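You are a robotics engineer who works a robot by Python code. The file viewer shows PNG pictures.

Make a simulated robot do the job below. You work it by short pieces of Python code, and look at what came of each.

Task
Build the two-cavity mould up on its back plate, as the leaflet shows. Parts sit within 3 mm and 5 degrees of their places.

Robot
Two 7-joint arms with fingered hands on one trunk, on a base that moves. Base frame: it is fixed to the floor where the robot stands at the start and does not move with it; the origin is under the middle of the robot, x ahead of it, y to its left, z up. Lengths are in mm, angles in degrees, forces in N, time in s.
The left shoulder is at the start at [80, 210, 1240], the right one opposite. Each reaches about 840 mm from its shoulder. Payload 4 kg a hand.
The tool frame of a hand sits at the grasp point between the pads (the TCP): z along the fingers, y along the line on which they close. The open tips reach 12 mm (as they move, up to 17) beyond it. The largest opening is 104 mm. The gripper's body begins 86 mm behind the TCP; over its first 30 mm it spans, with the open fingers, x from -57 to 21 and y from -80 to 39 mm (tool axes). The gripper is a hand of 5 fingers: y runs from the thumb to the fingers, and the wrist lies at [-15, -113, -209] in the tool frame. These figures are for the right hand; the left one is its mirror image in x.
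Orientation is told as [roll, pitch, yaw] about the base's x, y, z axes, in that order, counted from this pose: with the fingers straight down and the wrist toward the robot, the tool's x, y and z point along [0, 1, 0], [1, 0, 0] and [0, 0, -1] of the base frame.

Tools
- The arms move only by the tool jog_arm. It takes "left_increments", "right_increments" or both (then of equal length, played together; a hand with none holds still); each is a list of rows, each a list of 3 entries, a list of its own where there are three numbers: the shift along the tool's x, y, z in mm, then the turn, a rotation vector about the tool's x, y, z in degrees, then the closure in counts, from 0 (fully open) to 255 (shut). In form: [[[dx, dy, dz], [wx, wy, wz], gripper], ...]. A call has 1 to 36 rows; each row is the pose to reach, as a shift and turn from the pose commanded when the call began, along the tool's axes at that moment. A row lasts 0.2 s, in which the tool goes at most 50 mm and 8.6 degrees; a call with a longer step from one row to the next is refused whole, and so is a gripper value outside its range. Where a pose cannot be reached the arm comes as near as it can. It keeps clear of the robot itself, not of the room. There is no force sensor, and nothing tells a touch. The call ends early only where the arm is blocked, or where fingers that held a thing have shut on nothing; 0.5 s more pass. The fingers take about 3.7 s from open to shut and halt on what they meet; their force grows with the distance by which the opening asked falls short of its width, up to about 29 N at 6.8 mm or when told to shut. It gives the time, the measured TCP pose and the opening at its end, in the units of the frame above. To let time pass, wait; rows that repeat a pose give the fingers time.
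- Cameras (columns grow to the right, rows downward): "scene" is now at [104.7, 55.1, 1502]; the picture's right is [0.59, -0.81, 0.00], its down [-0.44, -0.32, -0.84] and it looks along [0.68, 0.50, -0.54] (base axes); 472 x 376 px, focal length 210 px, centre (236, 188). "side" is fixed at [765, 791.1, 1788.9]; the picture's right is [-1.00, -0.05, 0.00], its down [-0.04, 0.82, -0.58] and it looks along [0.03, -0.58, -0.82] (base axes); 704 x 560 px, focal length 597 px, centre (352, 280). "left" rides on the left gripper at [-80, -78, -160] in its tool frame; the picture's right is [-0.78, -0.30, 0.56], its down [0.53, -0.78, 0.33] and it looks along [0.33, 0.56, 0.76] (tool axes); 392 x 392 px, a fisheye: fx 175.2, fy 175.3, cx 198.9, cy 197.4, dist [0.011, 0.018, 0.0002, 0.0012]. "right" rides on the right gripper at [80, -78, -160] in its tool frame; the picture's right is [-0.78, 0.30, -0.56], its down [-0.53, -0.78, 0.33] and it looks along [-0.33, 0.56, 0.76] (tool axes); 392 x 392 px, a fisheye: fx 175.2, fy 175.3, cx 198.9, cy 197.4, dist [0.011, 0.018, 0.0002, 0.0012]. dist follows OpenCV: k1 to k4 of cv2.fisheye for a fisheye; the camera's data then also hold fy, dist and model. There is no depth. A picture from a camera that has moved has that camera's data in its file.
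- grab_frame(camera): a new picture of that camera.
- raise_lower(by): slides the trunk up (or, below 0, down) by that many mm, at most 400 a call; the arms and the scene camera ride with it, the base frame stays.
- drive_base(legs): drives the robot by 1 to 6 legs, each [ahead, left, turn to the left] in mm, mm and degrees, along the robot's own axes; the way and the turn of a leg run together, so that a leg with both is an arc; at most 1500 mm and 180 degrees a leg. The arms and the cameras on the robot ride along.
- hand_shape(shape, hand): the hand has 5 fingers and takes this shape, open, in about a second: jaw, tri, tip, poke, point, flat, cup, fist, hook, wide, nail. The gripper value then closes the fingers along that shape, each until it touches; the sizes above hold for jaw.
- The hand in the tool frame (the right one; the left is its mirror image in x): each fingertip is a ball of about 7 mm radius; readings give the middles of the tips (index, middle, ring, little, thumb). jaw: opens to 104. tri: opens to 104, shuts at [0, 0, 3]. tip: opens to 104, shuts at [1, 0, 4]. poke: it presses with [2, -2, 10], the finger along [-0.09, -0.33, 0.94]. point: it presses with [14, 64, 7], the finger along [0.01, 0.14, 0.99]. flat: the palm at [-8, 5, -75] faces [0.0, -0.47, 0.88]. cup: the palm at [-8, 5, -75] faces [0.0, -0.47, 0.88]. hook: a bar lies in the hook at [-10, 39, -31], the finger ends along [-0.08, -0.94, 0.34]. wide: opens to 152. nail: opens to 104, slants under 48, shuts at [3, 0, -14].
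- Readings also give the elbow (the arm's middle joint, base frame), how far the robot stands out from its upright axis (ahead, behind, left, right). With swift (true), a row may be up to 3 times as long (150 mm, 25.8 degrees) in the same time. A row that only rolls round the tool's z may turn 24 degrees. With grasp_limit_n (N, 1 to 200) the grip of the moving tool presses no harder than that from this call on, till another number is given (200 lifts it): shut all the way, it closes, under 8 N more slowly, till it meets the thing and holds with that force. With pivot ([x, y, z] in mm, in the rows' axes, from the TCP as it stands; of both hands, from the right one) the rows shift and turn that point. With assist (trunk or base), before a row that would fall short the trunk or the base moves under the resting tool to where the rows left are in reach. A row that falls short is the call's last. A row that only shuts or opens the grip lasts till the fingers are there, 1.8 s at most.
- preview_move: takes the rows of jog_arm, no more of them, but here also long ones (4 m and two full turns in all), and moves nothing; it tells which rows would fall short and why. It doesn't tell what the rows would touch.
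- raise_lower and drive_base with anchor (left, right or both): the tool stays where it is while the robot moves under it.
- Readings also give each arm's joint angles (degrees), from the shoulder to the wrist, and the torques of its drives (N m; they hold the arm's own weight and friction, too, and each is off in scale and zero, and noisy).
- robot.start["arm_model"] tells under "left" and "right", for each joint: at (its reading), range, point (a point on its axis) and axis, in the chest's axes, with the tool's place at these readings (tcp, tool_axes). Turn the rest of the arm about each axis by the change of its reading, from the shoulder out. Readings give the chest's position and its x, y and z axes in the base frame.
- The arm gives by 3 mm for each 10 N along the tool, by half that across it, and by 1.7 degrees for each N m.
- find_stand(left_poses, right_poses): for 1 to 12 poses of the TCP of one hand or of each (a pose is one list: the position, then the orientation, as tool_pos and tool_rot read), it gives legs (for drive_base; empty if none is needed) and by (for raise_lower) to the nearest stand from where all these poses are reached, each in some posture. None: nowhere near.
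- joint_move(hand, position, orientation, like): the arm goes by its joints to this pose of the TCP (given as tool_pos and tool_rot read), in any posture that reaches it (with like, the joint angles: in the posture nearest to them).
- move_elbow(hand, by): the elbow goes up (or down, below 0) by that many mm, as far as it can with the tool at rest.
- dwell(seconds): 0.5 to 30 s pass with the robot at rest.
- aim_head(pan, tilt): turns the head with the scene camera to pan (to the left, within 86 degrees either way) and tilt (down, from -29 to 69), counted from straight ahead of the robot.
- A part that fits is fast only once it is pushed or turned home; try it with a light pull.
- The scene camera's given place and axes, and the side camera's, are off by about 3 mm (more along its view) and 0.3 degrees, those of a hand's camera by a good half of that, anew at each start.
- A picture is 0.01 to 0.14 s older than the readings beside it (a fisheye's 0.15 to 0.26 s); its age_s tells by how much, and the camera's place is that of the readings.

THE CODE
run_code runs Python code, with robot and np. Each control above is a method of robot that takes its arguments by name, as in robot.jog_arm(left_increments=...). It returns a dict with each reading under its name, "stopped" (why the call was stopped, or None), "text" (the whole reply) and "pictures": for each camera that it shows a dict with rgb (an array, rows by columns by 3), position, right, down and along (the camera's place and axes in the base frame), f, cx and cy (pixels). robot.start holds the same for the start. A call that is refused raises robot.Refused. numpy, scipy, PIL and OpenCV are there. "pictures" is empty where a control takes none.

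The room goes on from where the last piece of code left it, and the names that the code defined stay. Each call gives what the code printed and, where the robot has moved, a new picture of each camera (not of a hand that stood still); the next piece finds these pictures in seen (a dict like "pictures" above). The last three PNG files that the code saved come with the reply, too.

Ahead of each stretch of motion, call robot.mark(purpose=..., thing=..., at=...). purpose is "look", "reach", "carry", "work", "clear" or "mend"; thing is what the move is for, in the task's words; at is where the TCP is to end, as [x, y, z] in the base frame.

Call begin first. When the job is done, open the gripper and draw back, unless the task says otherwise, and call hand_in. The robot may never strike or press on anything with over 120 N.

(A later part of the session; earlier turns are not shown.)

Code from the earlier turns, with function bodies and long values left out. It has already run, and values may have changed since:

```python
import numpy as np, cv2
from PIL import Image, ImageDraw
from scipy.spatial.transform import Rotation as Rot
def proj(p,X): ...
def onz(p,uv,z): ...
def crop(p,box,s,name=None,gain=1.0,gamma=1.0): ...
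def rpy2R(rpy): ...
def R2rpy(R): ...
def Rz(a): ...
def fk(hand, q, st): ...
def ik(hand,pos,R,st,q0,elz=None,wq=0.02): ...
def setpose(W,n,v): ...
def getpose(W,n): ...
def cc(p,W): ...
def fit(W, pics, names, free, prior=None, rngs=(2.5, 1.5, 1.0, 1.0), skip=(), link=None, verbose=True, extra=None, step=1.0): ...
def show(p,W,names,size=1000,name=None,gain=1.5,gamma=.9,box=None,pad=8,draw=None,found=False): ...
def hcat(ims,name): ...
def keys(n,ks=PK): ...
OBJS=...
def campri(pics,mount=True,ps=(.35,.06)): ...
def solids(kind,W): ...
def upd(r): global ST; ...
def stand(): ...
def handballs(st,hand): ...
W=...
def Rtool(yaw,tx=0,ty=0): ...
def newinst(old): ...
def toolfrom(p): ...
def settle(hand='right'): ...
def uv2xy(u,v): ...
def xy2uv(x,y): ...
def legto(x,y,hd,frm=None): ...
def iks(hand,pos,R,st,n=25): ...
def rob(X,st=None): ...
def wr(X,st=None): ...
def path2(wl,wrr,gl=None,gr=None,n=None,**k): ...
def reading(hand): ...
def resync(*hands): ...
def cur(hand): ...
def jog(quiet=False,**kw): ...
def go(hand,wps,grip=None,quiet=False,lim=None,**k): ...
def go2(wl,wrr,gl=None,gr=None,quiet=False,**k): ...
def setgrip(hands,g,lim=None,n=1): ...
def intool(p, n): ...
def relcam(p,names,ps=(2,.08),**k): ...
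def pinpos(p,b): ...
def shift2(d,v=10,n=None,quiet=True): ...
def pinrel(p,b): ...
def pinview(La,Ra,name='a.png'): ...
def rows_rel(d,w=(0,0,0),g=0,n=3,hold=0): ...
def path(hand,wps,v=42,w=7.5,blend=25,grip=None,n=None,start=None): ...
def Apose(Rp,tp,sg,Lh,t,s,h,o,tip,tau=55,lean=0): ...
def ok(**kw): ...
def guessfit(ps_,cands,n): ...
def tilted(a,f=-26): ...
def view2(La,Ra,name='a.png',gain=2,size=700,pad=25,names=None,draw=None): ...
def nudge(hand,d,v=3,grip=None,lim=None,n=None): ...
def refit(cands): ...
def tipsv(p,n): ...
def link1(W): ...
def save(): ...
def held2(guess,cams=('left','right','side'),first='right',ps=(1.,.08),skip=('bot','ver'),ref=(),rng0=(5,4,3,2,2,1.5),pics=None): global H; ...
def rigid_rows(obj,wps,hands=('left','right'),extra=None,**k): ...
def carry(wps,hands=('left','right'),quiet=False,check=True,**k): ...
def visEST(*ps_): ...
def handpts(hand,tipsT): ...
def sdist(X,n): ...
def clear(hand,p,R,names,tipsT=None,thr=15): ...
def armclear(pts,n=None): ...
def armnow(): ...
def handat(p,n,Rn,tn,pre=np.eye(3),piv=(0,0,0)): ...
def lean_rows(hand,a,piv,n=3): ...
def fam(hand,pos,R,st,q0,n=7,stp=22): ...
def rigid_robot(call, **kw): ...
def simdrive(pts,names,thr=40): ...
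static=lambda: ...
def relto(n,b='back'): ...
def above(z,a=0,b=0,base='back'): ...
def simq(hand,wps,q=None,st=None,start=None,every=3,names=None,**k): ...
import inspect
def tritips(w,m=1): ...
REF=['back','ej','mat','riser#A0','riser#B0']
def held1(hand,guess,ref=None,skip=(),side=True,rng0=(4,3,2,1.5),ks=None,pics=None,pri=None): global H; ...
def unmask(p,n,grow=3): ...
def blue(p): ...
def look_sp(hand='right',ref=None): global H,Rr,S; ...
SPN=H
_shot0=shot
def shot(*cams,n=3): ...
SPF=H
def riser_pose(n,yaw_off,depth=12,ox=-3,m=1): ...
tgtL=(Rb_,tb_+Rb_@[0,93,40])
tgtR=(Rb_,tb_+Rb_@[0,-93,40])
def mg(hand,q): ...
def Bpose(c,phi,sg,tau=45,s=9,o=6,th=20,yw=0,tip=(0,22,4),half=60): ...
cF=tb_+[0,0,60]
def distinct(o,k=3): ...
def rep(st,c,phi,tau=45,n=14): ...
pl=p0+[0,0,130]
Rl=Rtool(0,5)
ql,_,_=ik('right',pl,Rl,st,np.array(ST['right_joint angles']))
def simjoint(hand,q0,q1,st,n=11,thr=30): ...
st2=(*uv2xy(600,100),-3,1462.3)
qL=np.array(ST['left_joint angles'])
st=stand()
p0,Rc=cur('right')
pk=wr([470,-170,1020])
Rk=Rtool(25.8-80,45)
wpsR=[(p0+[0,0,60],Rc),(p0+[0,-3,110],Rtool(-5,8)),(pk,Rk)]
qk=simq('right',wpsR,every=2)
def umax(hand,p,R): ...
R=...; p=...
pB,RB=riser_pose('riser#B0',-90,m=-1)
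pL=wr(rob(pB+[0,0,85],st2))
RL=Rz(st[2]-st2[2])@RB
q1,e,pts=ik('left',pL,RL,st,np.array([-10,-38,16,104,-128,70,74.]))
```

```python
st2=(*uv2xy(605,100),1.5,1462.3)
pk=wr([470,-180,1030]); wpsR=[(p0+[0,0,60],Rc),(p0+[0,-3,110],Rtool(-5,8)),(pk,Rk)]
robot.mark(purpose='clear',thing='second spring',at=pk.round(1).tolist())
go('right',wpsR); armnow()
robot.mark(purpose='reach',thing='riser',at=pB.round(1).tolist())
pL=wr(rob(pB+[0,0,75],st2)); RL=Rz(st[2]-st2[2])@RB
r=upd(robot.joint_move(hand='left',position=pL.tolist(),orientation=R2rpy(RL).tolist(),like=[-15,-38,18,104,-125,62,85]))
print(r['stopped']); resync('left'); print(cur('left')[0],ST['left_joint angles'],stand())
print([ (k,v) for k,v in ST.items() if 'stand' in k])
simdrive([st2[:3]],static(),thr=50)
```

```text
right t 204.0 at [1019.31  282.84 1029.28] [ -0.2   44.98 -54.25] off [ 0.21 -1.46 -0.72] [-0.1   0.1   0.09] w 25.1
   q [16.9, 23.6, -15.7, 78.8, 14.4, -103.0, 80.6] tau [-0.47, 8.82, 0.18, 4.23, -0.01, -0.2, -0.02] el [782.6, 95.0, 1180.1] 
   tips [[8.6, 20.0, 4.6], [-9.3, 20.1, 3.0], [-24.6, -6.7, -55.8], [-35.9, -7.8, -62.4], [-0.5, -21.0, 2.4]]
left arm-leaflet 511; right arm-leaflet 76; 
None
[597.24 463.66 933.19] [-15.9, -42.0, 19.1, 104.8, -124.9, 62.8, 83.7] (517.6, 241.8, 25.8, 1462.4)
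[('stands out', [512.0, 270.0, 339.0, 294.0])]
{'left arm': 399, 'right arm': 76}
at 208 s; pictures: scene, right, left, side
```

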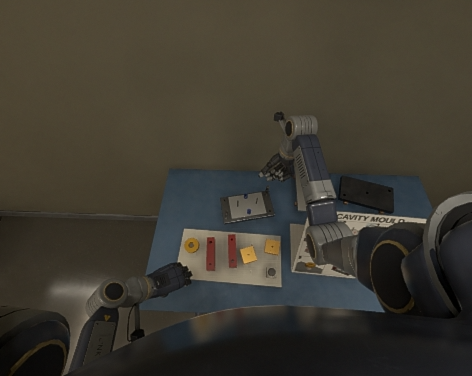

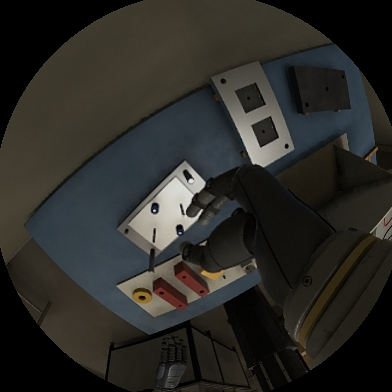

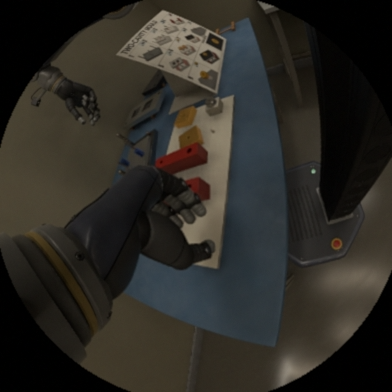

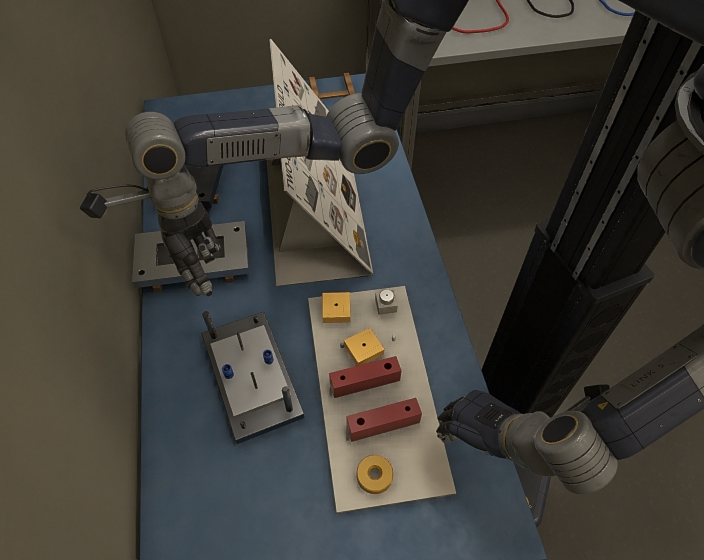

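```python
Rr,S,L,C=shot('right','side','left','scene'); V1=[Rr,S,L,C]
relcam(Rr,REF+['cav#0','top#0']); relcam(L,['mat','riser#A0','riser#B0','table','ins#A0','ins#B0'])
fit(W,[Rr,S],[SPN,SPF],keys(SPN,['x','y','z'])+keys(SPF,['x','y','z']),skip=('bot',)); print(relto(SPN),relto(SPF))
view2(Rr,S,names=['cav#0'],size=900,gain=1.8)
crop(L,(270,60,392,290),5,name='b.png',gain=3.5)
crop(S,(470,180,704,440),4,name='c.png',gain=3.5)
```

```text
n 2062 med|r| 0.11 [('p_right150', 2062, 0.11)]
p_right150.tx=1.28(0.28)  p_right150.ty=-0.87(0.29)  p_right150.tz=1.20(0.12)  p_right150.wx=-0.16(0.04)  p_right150.wy=-0.07(0.04)  p_right150.wz=-0.02(0.02)
n 715 med|r| 0.09 [('p_left152', 715, 0.09)]
p_left152.tx=0.92(0.39)  p_left152.ty=1.86(0.35)  p_left152.tz=1.16(0.27)  p_left152.wx=0.10(0.05)  p_left152.wy=-0.04(0.06)  p_left152.wz=-0.01(0.04)
n 184 med|r| 0.18 [('p_right150', 79, 0.23), ('p_side151', 105, 0.16)]
spring#132.x=933.87(0.21)  spring#132.y=312.28(0.25)  spring#132.z=876.66(0.52)  spring#137.x=998.89(0.20)  spring#137.y=343.46(0.24)  spring#137.z=877.26(0.54)
[-36.2   -0.13  38.37 -25.61   0.     0.  ] [ 35.92  -0.11  38.98 -25.61   0.     0.  ]
at 208 s; pictures: a.png, b.png, c.png
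```

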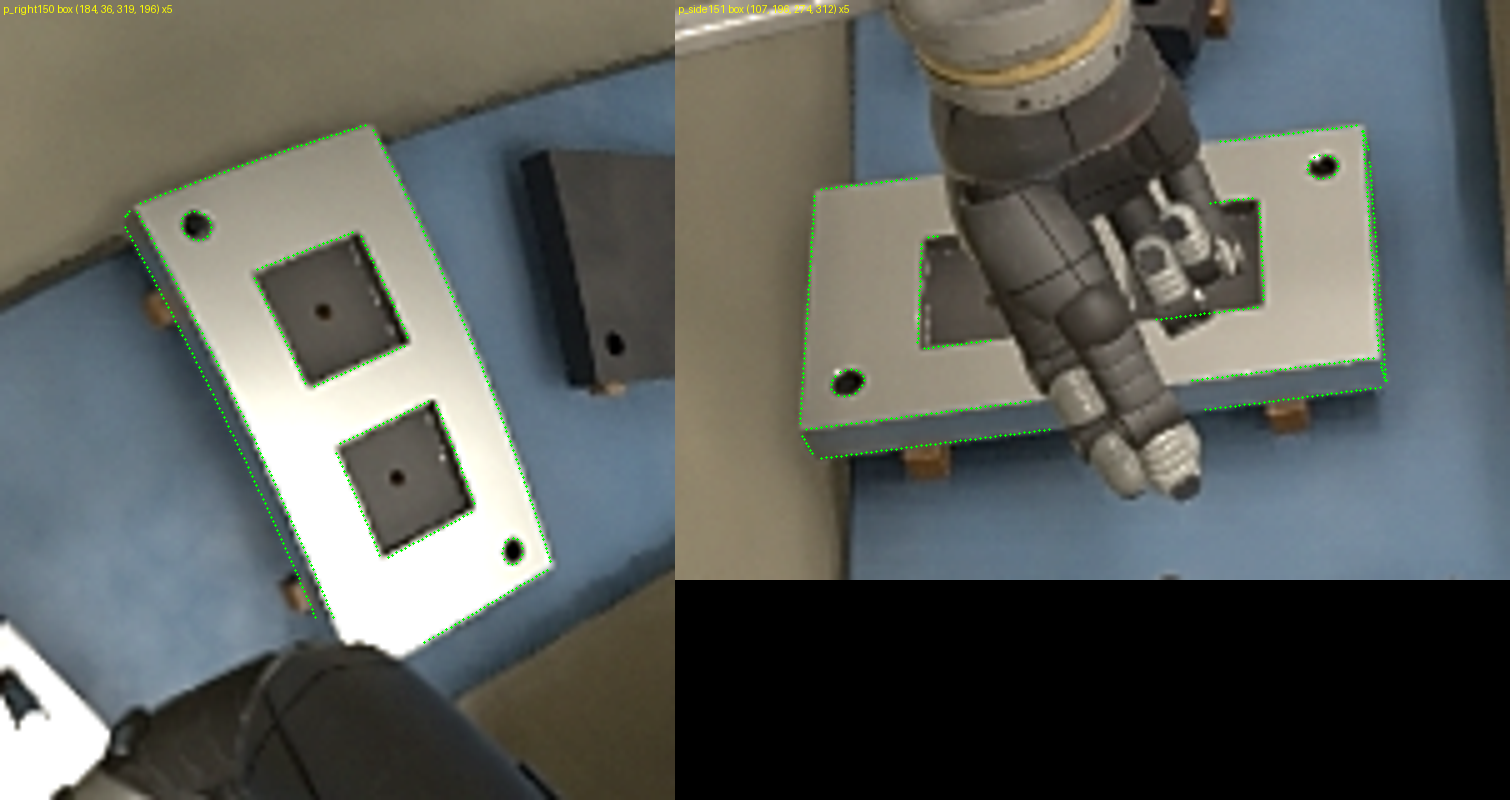

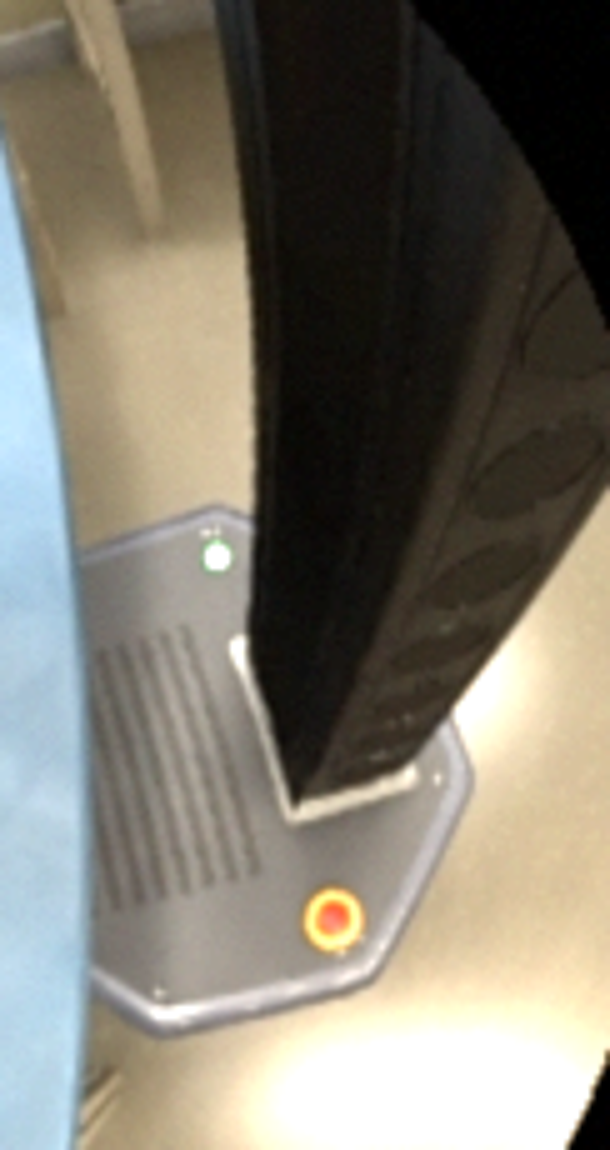

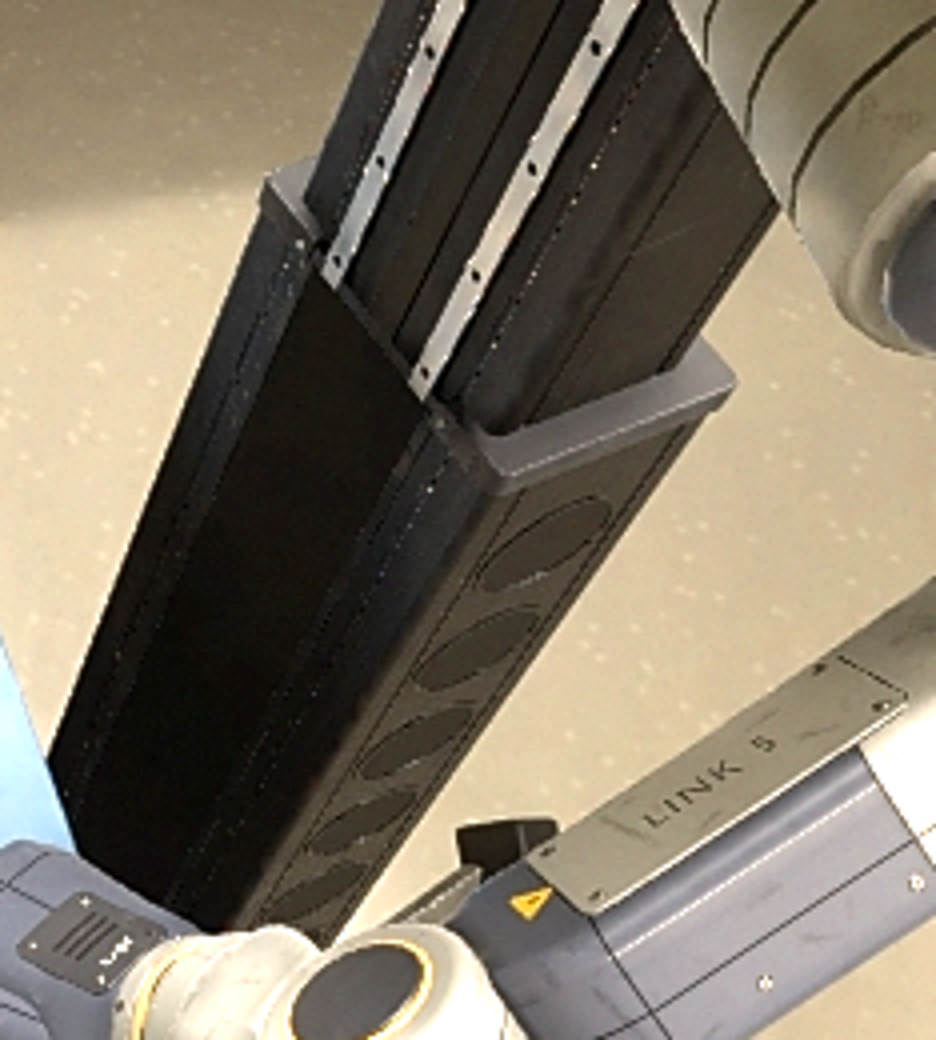

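```python
q=cc(L,W)
for uv in [(235,640),(290,822),(418,785),(160,1035),(380,985),(475,785),(218,505)]:
    print(rob(onz(q,(270+uv[0]/5,60+uv[1]/5),250)).round(0))
im=crop(C,(0,150,200,260),5,name='a.png',gain=2.5)
crop(S,(100,0,300,110),5,name='b.png',gain=2.5)
r=upd(robot.drive_base(legs=[legto(*st2[:3])])); print(r['stopped'],stand(),xy2uv(*stand()[:2])); resync(); armnow()
L,S,Rr=shot('left','side','right')
relcam(L,['mat','riser#A0','riser#B0','ins#A0','ins#B0','back']); visEST(L); print(cur('left')[0],R2rpy(cur('left')[1]),pB,R2rpy(RB))
show(L,W,['riser#B0','riser#A0'],size=900,gain=2,name='c.png')
```

```text
[-68. -97. 250.]
[-66.  85. 250.]
[-193.   87.  250.]
[ 91. 241. 250.]
[-111.  245.  250.]
[-246.  103.  250.]
[-104. -242.  250.]
None (563.9, 233.3, 2.1, 1462.3) [603.11  93.11]
left arm-leaflet 396; right arm-leaflet 89; 
n 734 med|r| 0.17 [('p_left154', 734, 0.17)]
p_left154.tx=3.17(0.39)  p_left154.ty=1.55(0.32)  p_left154.tz=-3.60(0.25)  p_left154.wx=-0.06(0.06)  p_left154.wy=-0.11(0.07)  p_left154.wz=-0.24(0.06)
[725.64 413.   932.95] [  0.1    0.31 -71.06] [728.17 409.44 858.03] [  0.     0.   -71.33]
at 210 s; pictures: scene, right, left, side, a.png, b.png, c.png
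```

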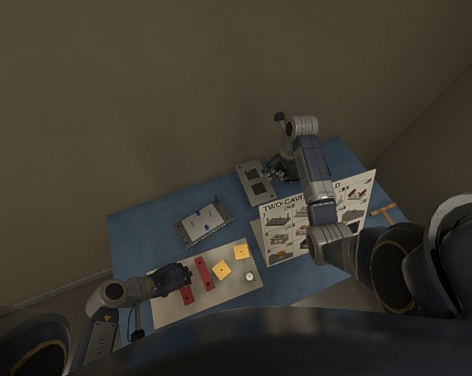

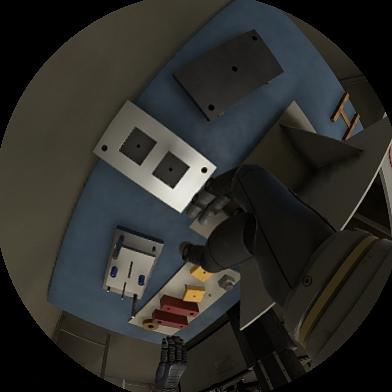

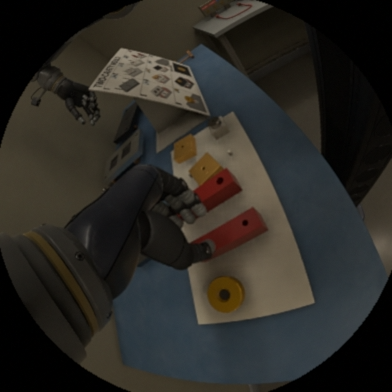

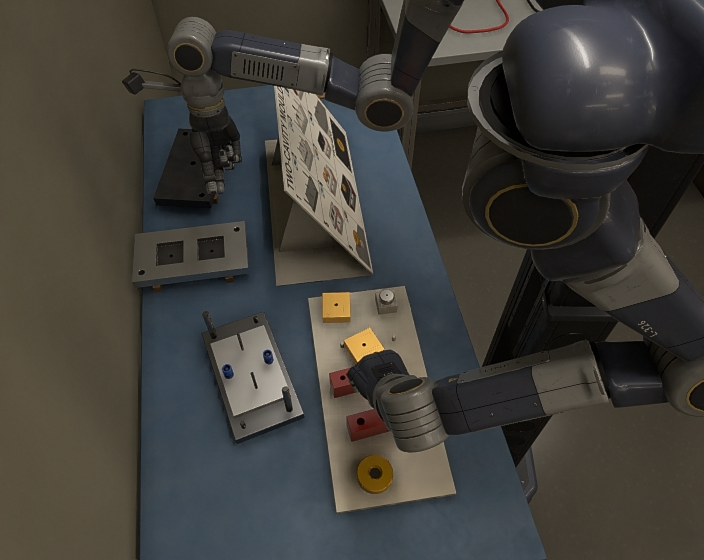

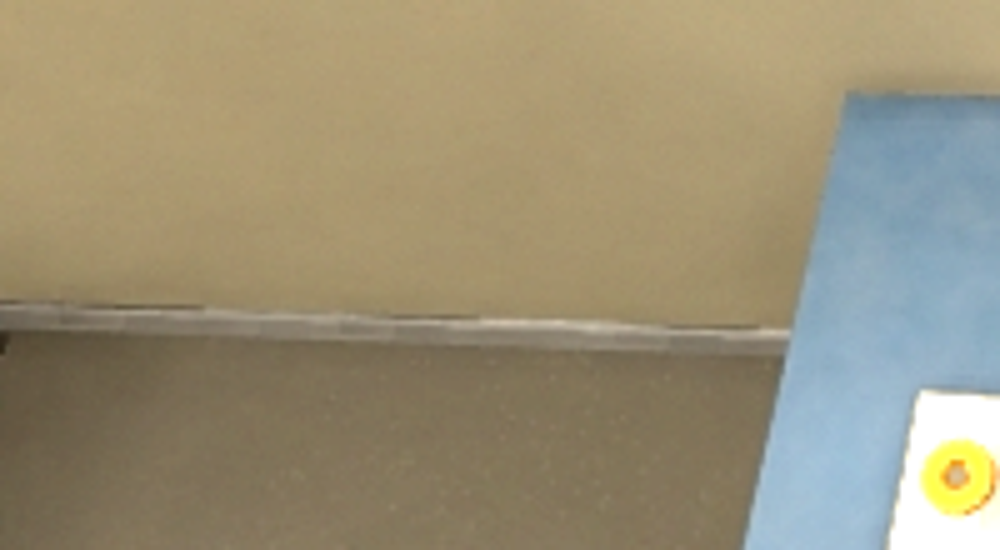

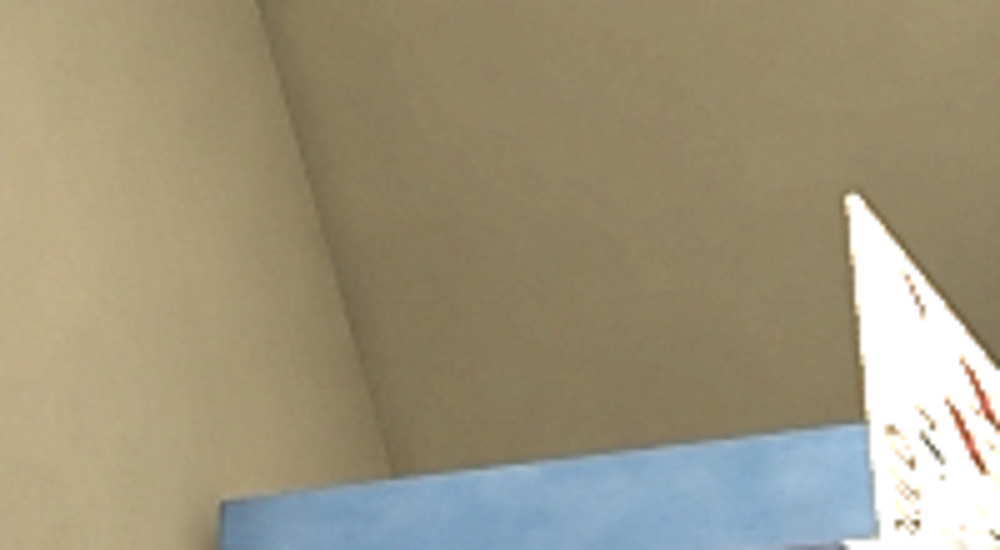

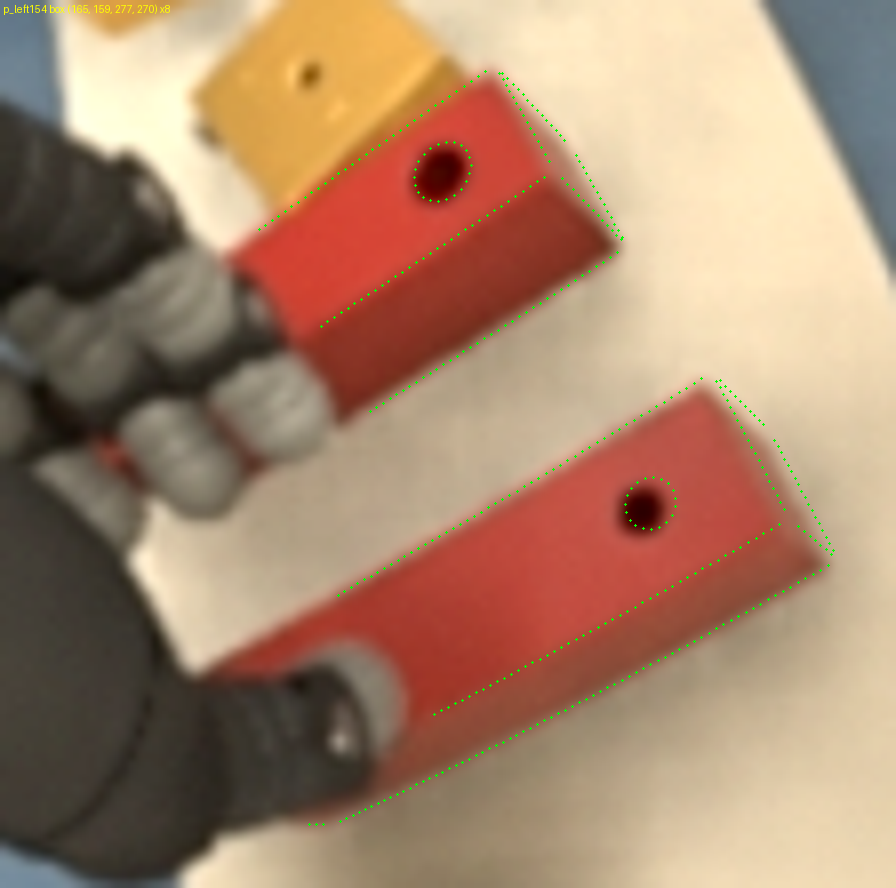

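```python
print(solids('riser',W)); print({k:round(float(v),2) for k,v in W.items() if '.' not in k})
qc=cc(V1[3],W)
for uv in [(20,332),(400,343),(780,356)]: print('skirt base',np.round(xy2uv(*onz(qc,(uv[0]/5,150+uv[1]/5),0)[:2])))
relcam(L,['mat','riser#A0','riser#B0','ins#A0','ins#B0','ring#0','table'],ps=(5,.3))
relcam(Rr,['mat','riser#A0','riser#B0','back','ej','cav#0','top#0','table'],ps=(5,.3))
visEST(L); print(intool(L,None)[0],R2rpy(intool(L,None)[1]))
show(L,W,['riser#B0','riser#A0','ring#0','mat'],size=1000,gain=2,name='c.png')
show(Rr,W,['riser#B0','riser#A0','back','cav#0','top#0'],size=1100,gain=2,name='b.png')
```

```text
[('box', 0, 0, np.float64(59.844904908786084), np.float64(14.752423876154126), np.float64(-40.02390205556086), 0), ('hole', np.float64(39.968240097074165), np.float64(0.020957077933593568), np.float64(6.405171870676288), 0), ('hole', np.float64(-40.05986158263038), np.float64(0.020957077933593568), np.float64(4.518735085441124), 0)]
{'Pa': 59.83, 'Pb': 110.04, 'back_t': 19.09, 'ha': 39.97, 'hb': 93.02, 'da': 40.06, 'ga': 36.13, 'pil_r': 5.88, 'pil_h': 78.3, 'dow_r': 3.74, 'dow_h': 15.4, 'gui_r': 3.84, 'gui_h': 35.18, 'ej_a': 49.95, 'ej_b': 73.67, 'ej_t': 11.15, 'ej_hr': 4.77, 'pb': 40.03, 'ejp_r': 2.6, 'ejp_h': 56.03, 'ri_a': 59.84, 'ri_b': 14.75, 'ri_t': 40.02, 'ri_o': 0.02, 'ri_R': 6.41, 'ri_r': 4.52, 'cav_t': 19.63, 'cav_r': 6.23, 'po_a': 27.97, 'po_b': 26.8, 'top_t': 21.92, 'top_cr': 6.24, 'top_r': 6.13, 'in_a': 25.48, 'in_b': 27.02, 'in_t': 20.36, 'in_r': 3.48, 'sp_R': 7.96, 'sp_h': 26.34, 'sp_r': 4.86, 'rg_R': 28.23, 'rg_h': 15.93, 'rg_r': 11.59, 'bu_R': 13.95, 'bu_h': 10.01, 'bu_r': 2.0, 'bu_sr': 6.0, 'bu_sh': 20.0, 'st_a': 17.89, 'st_b': 17.8, 'st_t': 24.03, 'mat_a': 94.79, 'mat_b': 199.87, 'tab_a': 298.93, 'tab_b': 598.77, 'lf_a':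 150.31, 'lf_b': 210.15, 'pg_r': 3.0, 'pg_h': 12.0, 'bat': 17.25}
skirt base [1200. 2122.]
skirt base [1205. 1467.]
skirt base [1207.  820.]
n 1201 med|r| 0.09 [('p_left154', 1201, 0.09)]
p_left154.tx=6.30(0.38)  p_left154.ty=0.01(0.21)  p_left154.tz=-3.67(0.15)  p_left154.wx=-0.32(0.03)  p_left154.wy=-0.54(0.07)  p_left154.wz=-0.75(0.05)
n 2021 med|r| 0.13 [('p_right156', 2021, 0.13)]
p_right156.tx=-6.01(0.31)  p_right156.ty=3.21(0.24)  p_right156.tz=1.50(0.14)  p_right156.wx=0.01(0.03)  p_right156.wy=0.07(0.04)  p_right156.wz=-0.89(0.02)
[723.68 412.51 932.23] [  0.19   0.03 -70.1 ]
at 210 s; pictures: c.png, b.png
```

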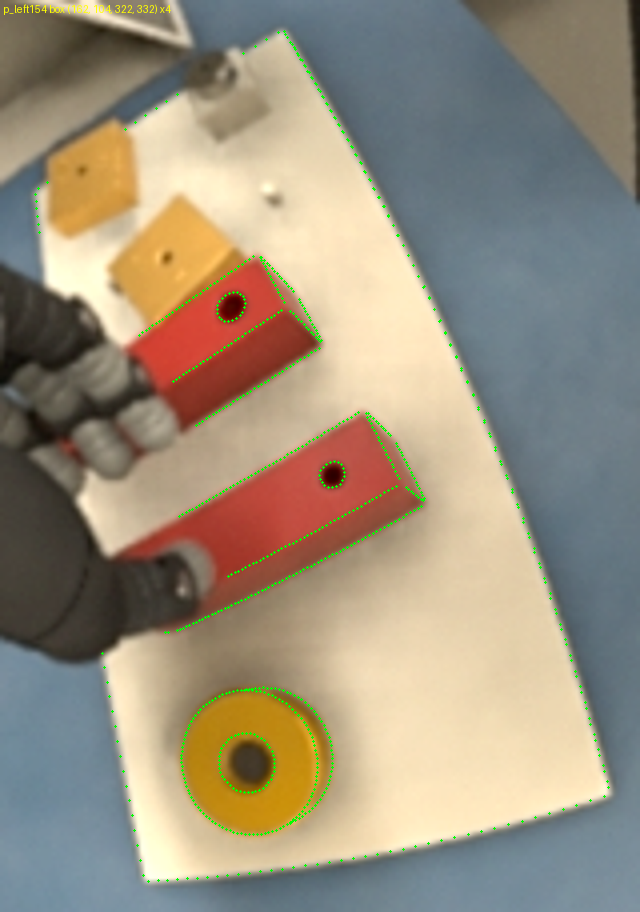

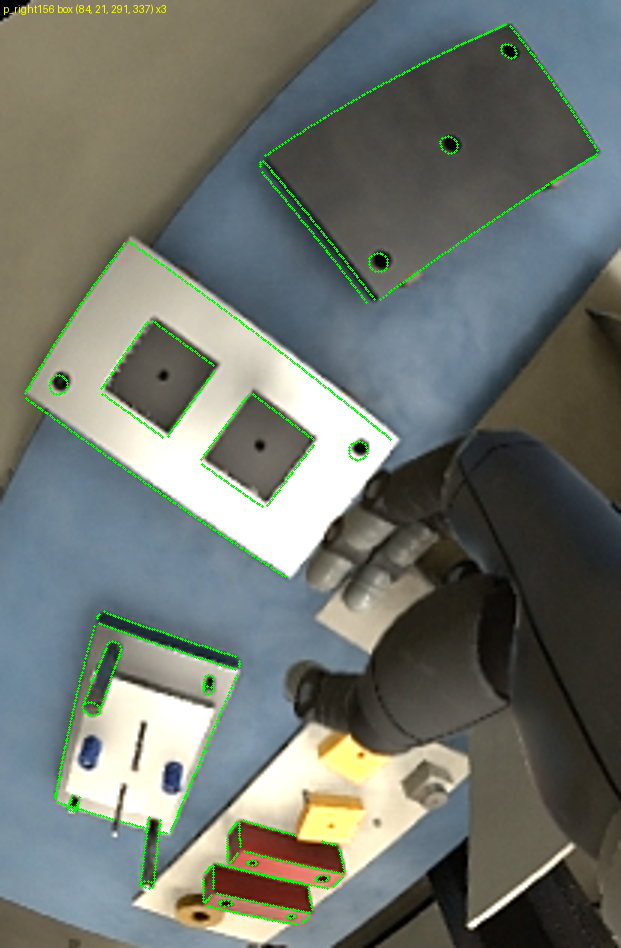

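```python
L2,Rr2,C2=shot('left','right','scene')
print(L['position'],L2['position'],L['right'],L2['right'])
relcam(L2,['mat','riser#A0','riser#B0','ins#A0','ins#B0','ring#0','table'],ps=(8,1),rngs=(5,4,3,2,1.5,1,1))
relcam(Rr2,['mat','riser#A0','riser#B0','back','ej','cav#0','top#0','table'],ps=(8,1),rngs=(5,4,3,2,1.5,1,1))
relcam(C2,['mat','riser#A0','back','ej','cav#0','table','leaf#1'],ps=(8,1),rngs=(5,4,3,2,1.5,1,1))
for p in (L2,Rr2):
    t,R=intool(p,None); pm,Rm=reading(p['cam']); print(p['cam'],t,pm,t-pm,Rot.from_matrix(R@Rm.T).as_rotvec(degrees=True))
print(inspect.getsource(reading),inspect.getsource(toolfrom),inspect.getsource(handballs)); print([k for k in ST])
show(Rr2,W,['riser#B0','riser#A0','back','cav#0','top#0'],size=1100,gain=2,name='b.png')
```

```text
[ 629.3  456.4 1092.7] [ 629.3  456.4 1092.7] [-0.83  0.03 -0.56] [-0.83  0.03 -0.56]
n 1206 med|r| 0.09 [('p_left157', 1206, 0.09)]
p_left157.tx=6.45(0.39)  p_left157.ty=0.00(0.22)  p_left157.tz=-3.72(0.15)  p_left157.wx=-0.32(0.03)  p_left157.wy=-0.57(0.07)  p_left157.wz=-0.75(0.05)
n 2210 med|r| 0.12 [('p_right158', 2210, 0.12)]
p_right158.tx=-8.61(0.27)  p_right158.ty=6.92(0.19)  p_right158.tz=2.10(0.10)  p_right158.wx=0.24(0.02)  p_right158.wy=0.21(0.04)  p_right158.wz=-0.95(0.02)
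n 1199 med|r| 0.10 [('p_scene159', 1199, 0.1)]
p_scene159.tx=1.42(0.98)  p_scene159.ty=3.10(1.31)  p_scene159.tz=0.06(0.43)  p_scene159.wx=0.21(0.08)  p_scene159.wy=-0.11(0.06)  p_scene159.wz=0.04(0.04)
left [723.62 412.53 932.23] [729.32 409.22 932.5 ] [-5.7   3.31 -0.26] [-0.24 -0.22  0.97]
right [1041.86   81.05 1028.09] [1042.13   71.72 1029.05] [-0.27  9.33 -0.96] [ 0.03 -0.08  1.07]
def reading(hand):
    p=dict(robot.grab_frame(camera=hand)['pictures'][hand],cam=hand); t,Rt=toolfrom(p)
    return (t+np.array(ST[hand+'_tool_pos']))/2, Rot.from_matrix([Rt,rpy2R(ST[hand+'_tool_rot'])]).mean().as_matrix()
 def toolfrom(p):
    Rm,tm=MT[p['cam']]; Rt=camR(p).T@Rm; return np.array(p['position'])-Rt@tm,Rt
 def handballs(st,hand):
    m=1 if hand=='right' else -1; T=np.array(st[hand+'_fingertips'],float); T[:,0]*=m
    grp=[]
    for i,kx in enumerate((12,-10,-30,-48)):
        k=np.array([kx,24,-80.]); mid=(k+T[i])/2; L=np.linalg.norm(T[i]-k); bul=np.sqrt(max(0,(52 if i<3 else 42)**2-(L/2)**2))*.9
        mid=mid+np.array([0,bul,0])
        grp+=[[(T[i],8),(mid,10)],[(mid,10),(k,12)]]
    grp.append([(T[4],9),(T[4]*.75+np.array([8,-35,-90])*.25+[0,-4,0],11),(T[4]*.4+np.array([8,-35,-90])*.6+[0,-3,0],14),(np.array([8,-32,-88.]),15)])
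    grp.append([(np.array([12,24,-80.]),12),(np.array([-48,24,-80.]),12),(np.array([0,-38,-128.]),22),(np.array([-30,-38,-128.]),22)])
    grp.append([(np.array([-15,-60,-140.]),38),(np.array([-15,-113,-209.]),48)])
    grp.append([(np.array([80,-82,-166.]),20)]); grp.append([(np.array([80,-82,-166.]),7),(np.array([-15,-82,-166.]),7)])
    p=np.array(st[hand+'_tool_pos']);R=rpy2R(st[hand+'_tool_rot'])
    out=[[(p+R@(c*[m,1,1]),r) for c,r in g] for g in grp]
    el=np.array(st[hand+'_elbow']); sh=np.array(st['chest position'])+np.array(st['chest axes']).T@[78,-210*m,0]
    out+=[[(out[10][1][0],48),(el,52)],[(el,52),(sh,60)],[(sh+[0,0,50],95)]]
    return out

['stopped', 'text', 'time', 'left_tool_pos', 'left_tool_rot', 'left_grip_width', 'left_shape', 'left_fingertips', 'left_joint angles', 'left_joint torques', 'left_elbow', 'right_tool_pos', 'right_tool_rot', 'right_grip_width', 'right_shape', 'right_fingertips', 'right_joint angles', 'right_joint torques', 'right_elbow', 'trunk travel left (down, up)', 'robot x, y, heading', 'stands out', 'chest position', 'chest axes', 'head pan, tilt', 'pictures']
at 210 s; pictures: b.png
```

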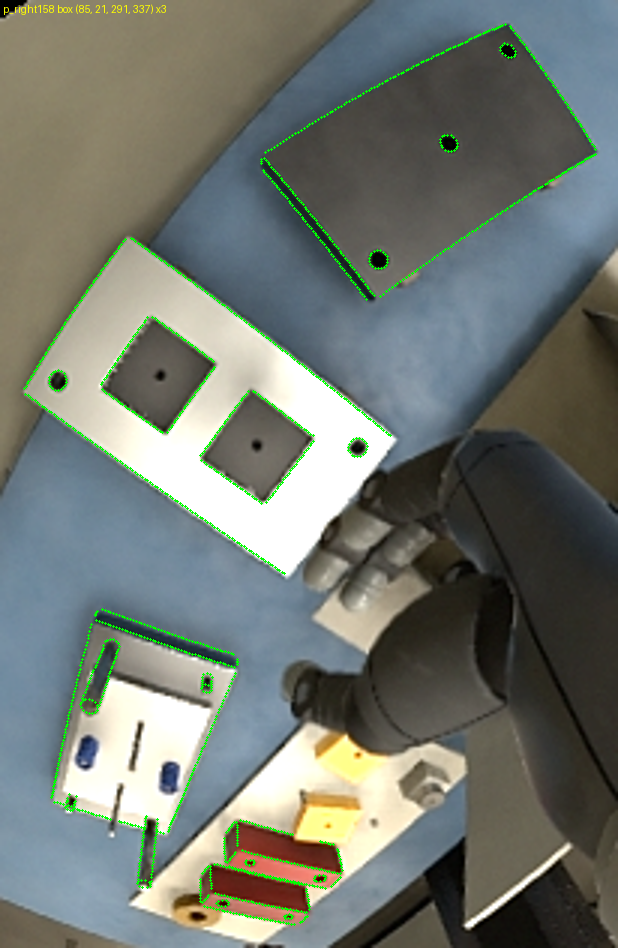

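```python
for nm,p in (('before',V1[3]),('now',C2)):
    s=p['st']; print(nm,s['robot x, y, heading'],s['chest position'],s['chest axes'],s['head pan, tilt'],'cam',p['position'],np.degrees(np.arctan2(p['right'][0],-p['right'][1])))
    stx=(*s['robot x, y, heading'],s['chest position'][2])
    for h in ('left','right'):
        pp_,RR_,_=fk(h,s[h+'_joint angles'],stx); print('  ',h,s[h+'_joint angles'],pp_-s[h+'_tool_pos'],s[h+'_tool_rot'],R2rpy(RR_),rob(s[h+'_tool_pos'],stx))
g=robot.grab_frame(camera='left'); print(g['text'][:900]); print(g.keys())
```

```text
before [517.6, 241.8, 25.8] [517.0, 239.0, 1462.4] [[0.8997, 0.4365, -0.0012], [-0.4365, 0.8997, 0.0], [0.0011, 0.0006, 1.0]] [-10.0, 62.1] cam [ 606.2  269.7 1684.1] 15.848593970005611
   left [-15.9, -42.0, 19.1, 104.8, -124.9, 62.8, 83.7] [1.49 3.76 2.16] [0.0, 0.3, -47.1] [  0.31   0.21 -47.21] [169.31 165.73 932.2 ]
   right [16.8, 23.9, -15.7, 78.3, 14.4, -102.8, 80.5] [1.83 4.19 0.72] [-0.1, 45.0, -54.1] [  0.11  45.01 -54.08] [ 469.05 -181.99 1030.4 ]
now [563.9, 233.3, 2.1] [565.2, 236.0, 1462.3] [[0.9995, 0.0317, -0.0028], [-0.0317, 0.9995, 0.0009], [0.0028, -0.0009, 1.0]] [-10.0, 62.1] cam [ 660.3  227.  1683.9] -8.221666618581505
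   left [-15.8, -42.1, 19.0, 104.8, -124.9, 62.7, 83.7] [ 0.05 -0.82  1.46] [0.1, 0.3, -71.1] [  0.26   0.22 -70.82] [171.61 169.13 932.6 ]
   right [16.8, 23.7, -15.7, 78.6, 14.4, -102.9, 80.5] [-0.47  0.15  2.75] [-0.1, 45.1, -78.2] [  0.13  45.05 -77.72] [ 471.87 -178.61 1028.5 ]
taken
dict_keys(['stopped', 'text', 'taken', 'pictures'])
at 210 s; pictures: none, as the robot has not moved
```

```python
relcam(V1[3],['mat','riser#A0','back','ej','cav#0','table','leaf#1'],ps=(8,1),rngs=(5,4,3,2,1.5,1,1))
ims=[]
for S_,Rp,box in ((V1[1],V1[0],(70,170,240,310)),(S,Rr2,(110,55,280,205))):
    im=crop(S_,box,5,gain=1.8); d=ImageDraw.Draw(im); q=cc(S_,W); st_=S_['st']
    for col,(t,R) in (((255,0,0),(np.array(st_['right_tool_pos']),rpy2R(st_['right_tool_rot']))),((0,255,0),intool(Rp,None))):
        for X in list(st_['right_fingertips'])+[[80,-78,-160]]:
            u,v=(proj(q,t+R@X)[0]-box[:2])*5; d.ellipse([u-5,v-5,u+5,v+5],outline=col)
    ims.append(im)
hcat(ims,'a.png')
```

```text
n 831 med|r| 0.13 [('p_scene153', 831, 0.13)]
p_scene153.tx=1.75(1.81)  p_scene153.ty=3.73(1.96)  p_scene153.tz=-0.52(0.72)  p_scene153.wx=0.22(0.13)  p_scene153.wy=-0.10(0.11)  p_scene153.wz=-0.01(0.06)
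at 210 s; pictures: a.png
```

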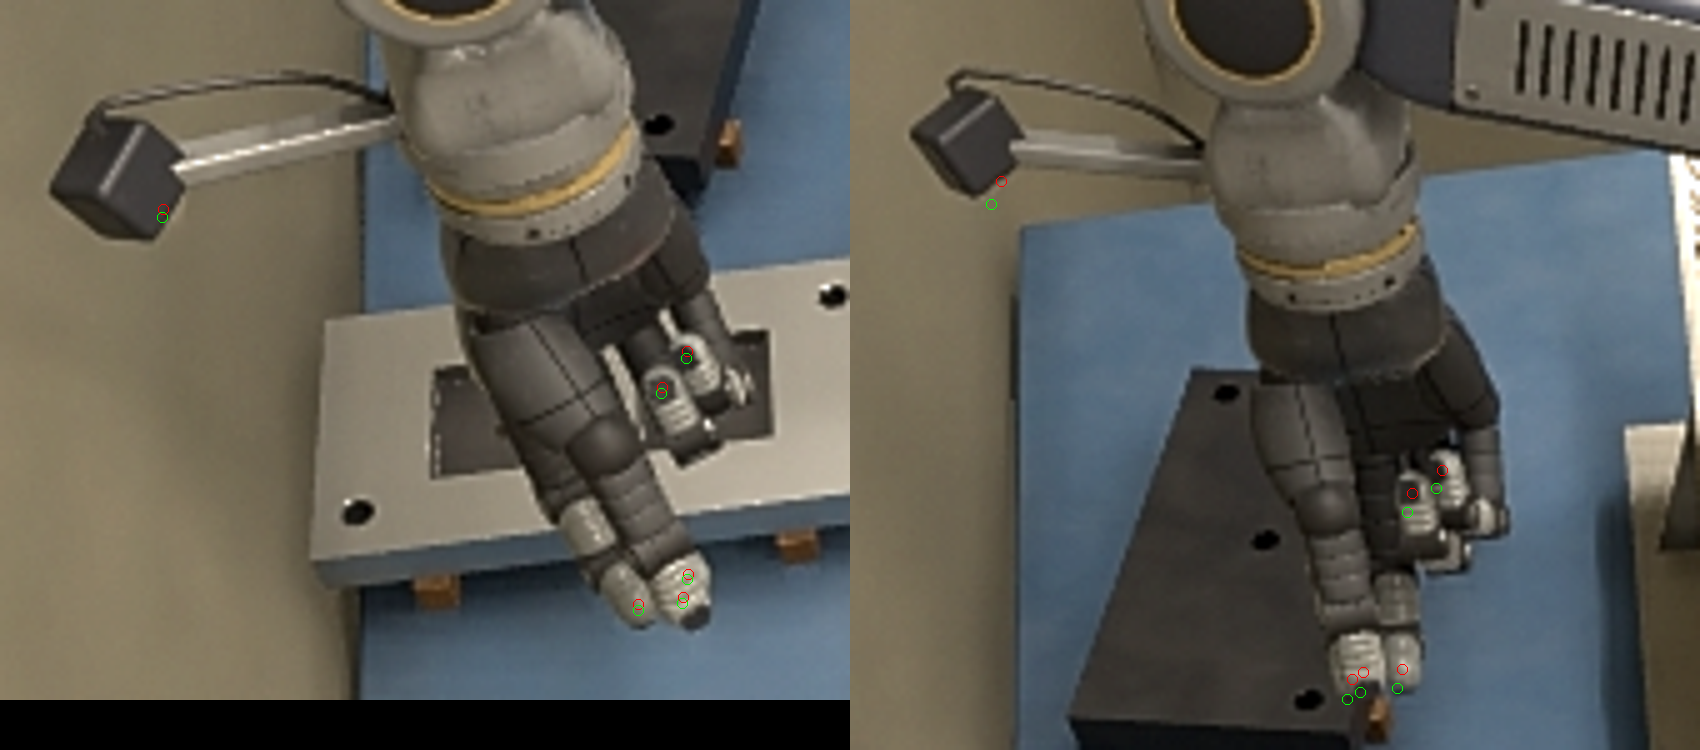

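```python
shot=_shot0
_handpts0=handpts
def handpts(hand,tipsT):
    o=_handpts0(hand,tipsT); m=1 if hand=='right' else -1; o[-3]=[86*m,-88,-173,26,6]; return o
_path0=path
def path(hand,wps,soft=False,**k):
    rows=_path0(hand,wps,**k)
    if soft:
        a=rows[-2] if len(rows)>1 else [[0,0,0],[0,0,0]]; b=rows[-1]; s=min(.15,.6/max(np.linalg.norm(np.subtract(b[0],a[0])),1e-6))
        rows.insert(-1,[(np.array(b[0])*(1-s)+np.array(a[0])*s).tolist(),(np.array(b[1])*(1-s)+np.array(a[1])*s).tolist(),b[2]])
    return rows
def path2(wl,wrr,gl=None,gr=None,n=None,soft=False,**k):
    n=n or max(len(path('left',wl,**k)),len(path('right',wrr,**k)))
    return dict(left_increments=path('left',wl,grip=gl,n=n,soft=soft,**k),right_increments=path('right',wrr,grip=gr,n=n,soft=soft,**k))
resync()
def jawtips(w,m=1):
    y=w/2+6.5
    return np.array([[6.3,y,3.5],[-11,y,3.8],[-27,y+1.3,0],[-42,y+2,-13],[0,-y-1.5,2.5]])*[m,1,1]
pB,RB=riser_pose('riser#B0',-90,depth=12,ox=-4,m=-1)
print(clear('left',pB,RB,static(),tipsT=jawtips(48,-1)))
go('left',[(pB+[0,0,45],RB),(pB,RB)],grip=137,v=14,soft=True,lim=14)
REF=['back','ej','mat','riser#A0','ins#A0','ins#B0','ring#0','table']
L,S=shot('left','side'); relcam(L,REF+['riser#B0']); print(intool(L,'riser#B0')[1],tipsv(L,'riser#B0'))
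show(L,W,['riser#B0'],size=800,gain=2,name='c.png')
```

```text
['riser#B0[0]-thumb 7.9']
left t 211.6 at [727.19 409.37 858.05] [  0.11   0.25 -71.2 ] off [-0.03  0.25  0.02] [ 0.28 -0.03  0.13] w 47.4
   q [-16.8, -35.4, 18.0, 87.4, -121.6, 55.3, 74.0] tau [0.29, -2.78, 0.03, 6.04, 0.8, 0.32, -0.02] el [451.6, 490.5, 1228.6] 
   tips [[-6.2, 30.9, 3.8], [10.9, 30.8, 4.4], [27.5, 31.4, -0.1], [42.6, 33.8, -11.8], [-0.4, -32.6, 2.9]]
n 1294 med|r| 0.09 [('p_left160', 1294, 0.09)]
p_left160.tx=-0.19(0.18)  p_left160.ty=0.61(0.13)  p_left160.tz=0.90(0.09)  p_left160.wx=0.19(0.03)  p_left160.wy=-0.08(0.04)  p_left160.wz=-0.00(0.03)
[  3.72  -0.47 -11.94] [[ -9.8  -31.4  -15.77]
 [  7.3  -31.25 -16.33]
 [ 23.9  -31.8  -11.79]
 [ 38.98 -34.16  -0.06]
 [ -4.18  32.12 -14.84]]
at 212 s; pictures: scene, left, side, c.png
```

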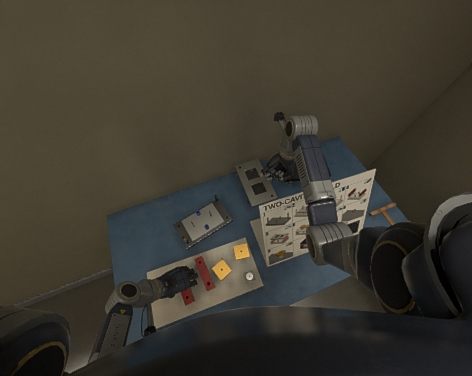

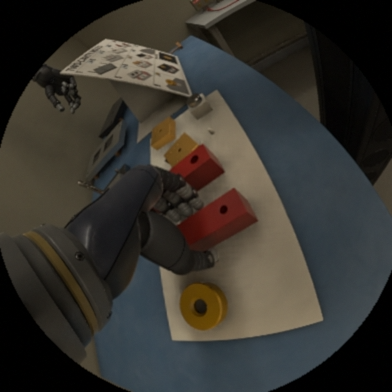

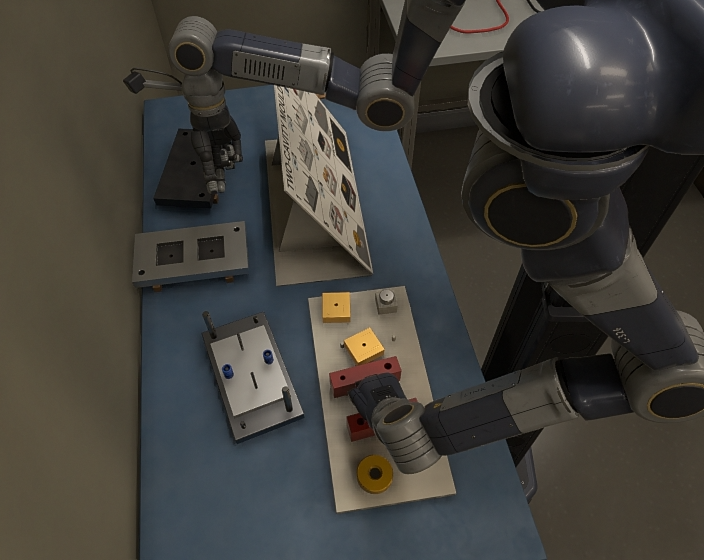

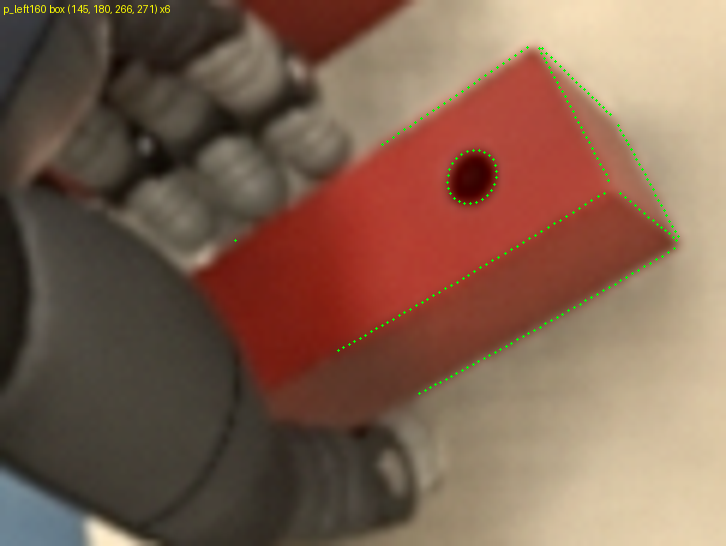

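```python
visEST(L)
setgrip('left',255,lim=14,n=2)
H='riser#B0'
def heldx(guess,cams=('left','right','side'),ref=None,skip=(),rng0=(4,3,2,1.5,1),ks=('x','y','z','yaw','rx','ry'),pri=(3,2),first=True,mod=None):
    global H
    ref=[n for n in (REF if ref is None else ref) if n in OBJS and n!=H]; H=newinst(H); setpose(W,H,guess); ps_=shot(*cams)
    if mod: [mod(p) for p in ps_]
    hp=[p for p in ps_ if p['cam']!='side']; pp=campri(hp,mount=False,ps=(1.5,.1))
    for k in pp: W[k]=0
    fit(W,hp,ref,list(pp),pp,verbose=0,rngs=(3,2,1.5,1))
    pr={H+'.'+k:(W[H+'.'+k],pri[k in('yaw','rx','ry')]) for k in ks}
    fit(W,ps_[:1] if first else ps_,[H],keys(H,list(ks)),pr,rngs=rng0,skip=skip,verbose=0)
    fit(W,ps_,[H],keys(H,list(ks)),pr,rngs=(2,1.5,1,1),skip=skip,verbose=2)
    visEST(ps_[0]); Ro,to=intool(ps_[0],H); print(H,getpose(W,H),'in tool',to,'rel',relto(H))
    return ps_
L,Rr,S=heldx(getpose(W,H))
print(tipsv(L,H))
hcat([show(p,W,[H],size=600,gain=2) for p in (L,Rr,S)],'a.png')
```

```text
left t 213.7 at [726.92 410.31 857.83] [ -0.07  -0.2  -71.32] off [-0.74  1.54 -0.25] [-0.32  0.01 -0.05] w 25.0
   q [-17.1, -35.2, 18.5, 87.0, -121.1, 55.9, 73.6] tau [0.33, -2.61, -0.11, 6.55, 0.7, 0.39, 0.05] el [454.3, 490.0, 1229.4] 
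   tips [[-5.3, 19.3, 4.0], [11.3, 17.6, 4.5], [27.7, 18.1, -0.9], [42.5, 17.5, -12.3], [-1.1, -21.3, 2.8]]
n 381 med|r| 0.07 [('p_left162', 207, 0.07), ('p_right163', 72, 0.1), ('p_side164', 102, 0.07)]
riser#138.x=730.58(0.14)  riser#138.y=411.59(0.18)  riser#138.z=870.03(0.39)  riser#138.yaw=21.71(0.19)  riser#138.rx=-0.09(0.38)  riser#138.ry=0.02(0.30)
riser#138 [730.58 411.59 870.03  21.71  -0.09   0.02] in tool [  4.1   -0.91 -12.63] rel [-176.6   177.28   31.74   -3.89   -0.09    0.02]
[[-10.51 -19.74 -16.53]
 [  6.16 -18.94 -17.07]
 [ 22.52 -20.29 -11.71]
 [ 37.36 -20.45  -0.34]
 [ -4.13  20.58 -15.5 ]]
at 214 s; pictures: scene, left, side, a.png
```

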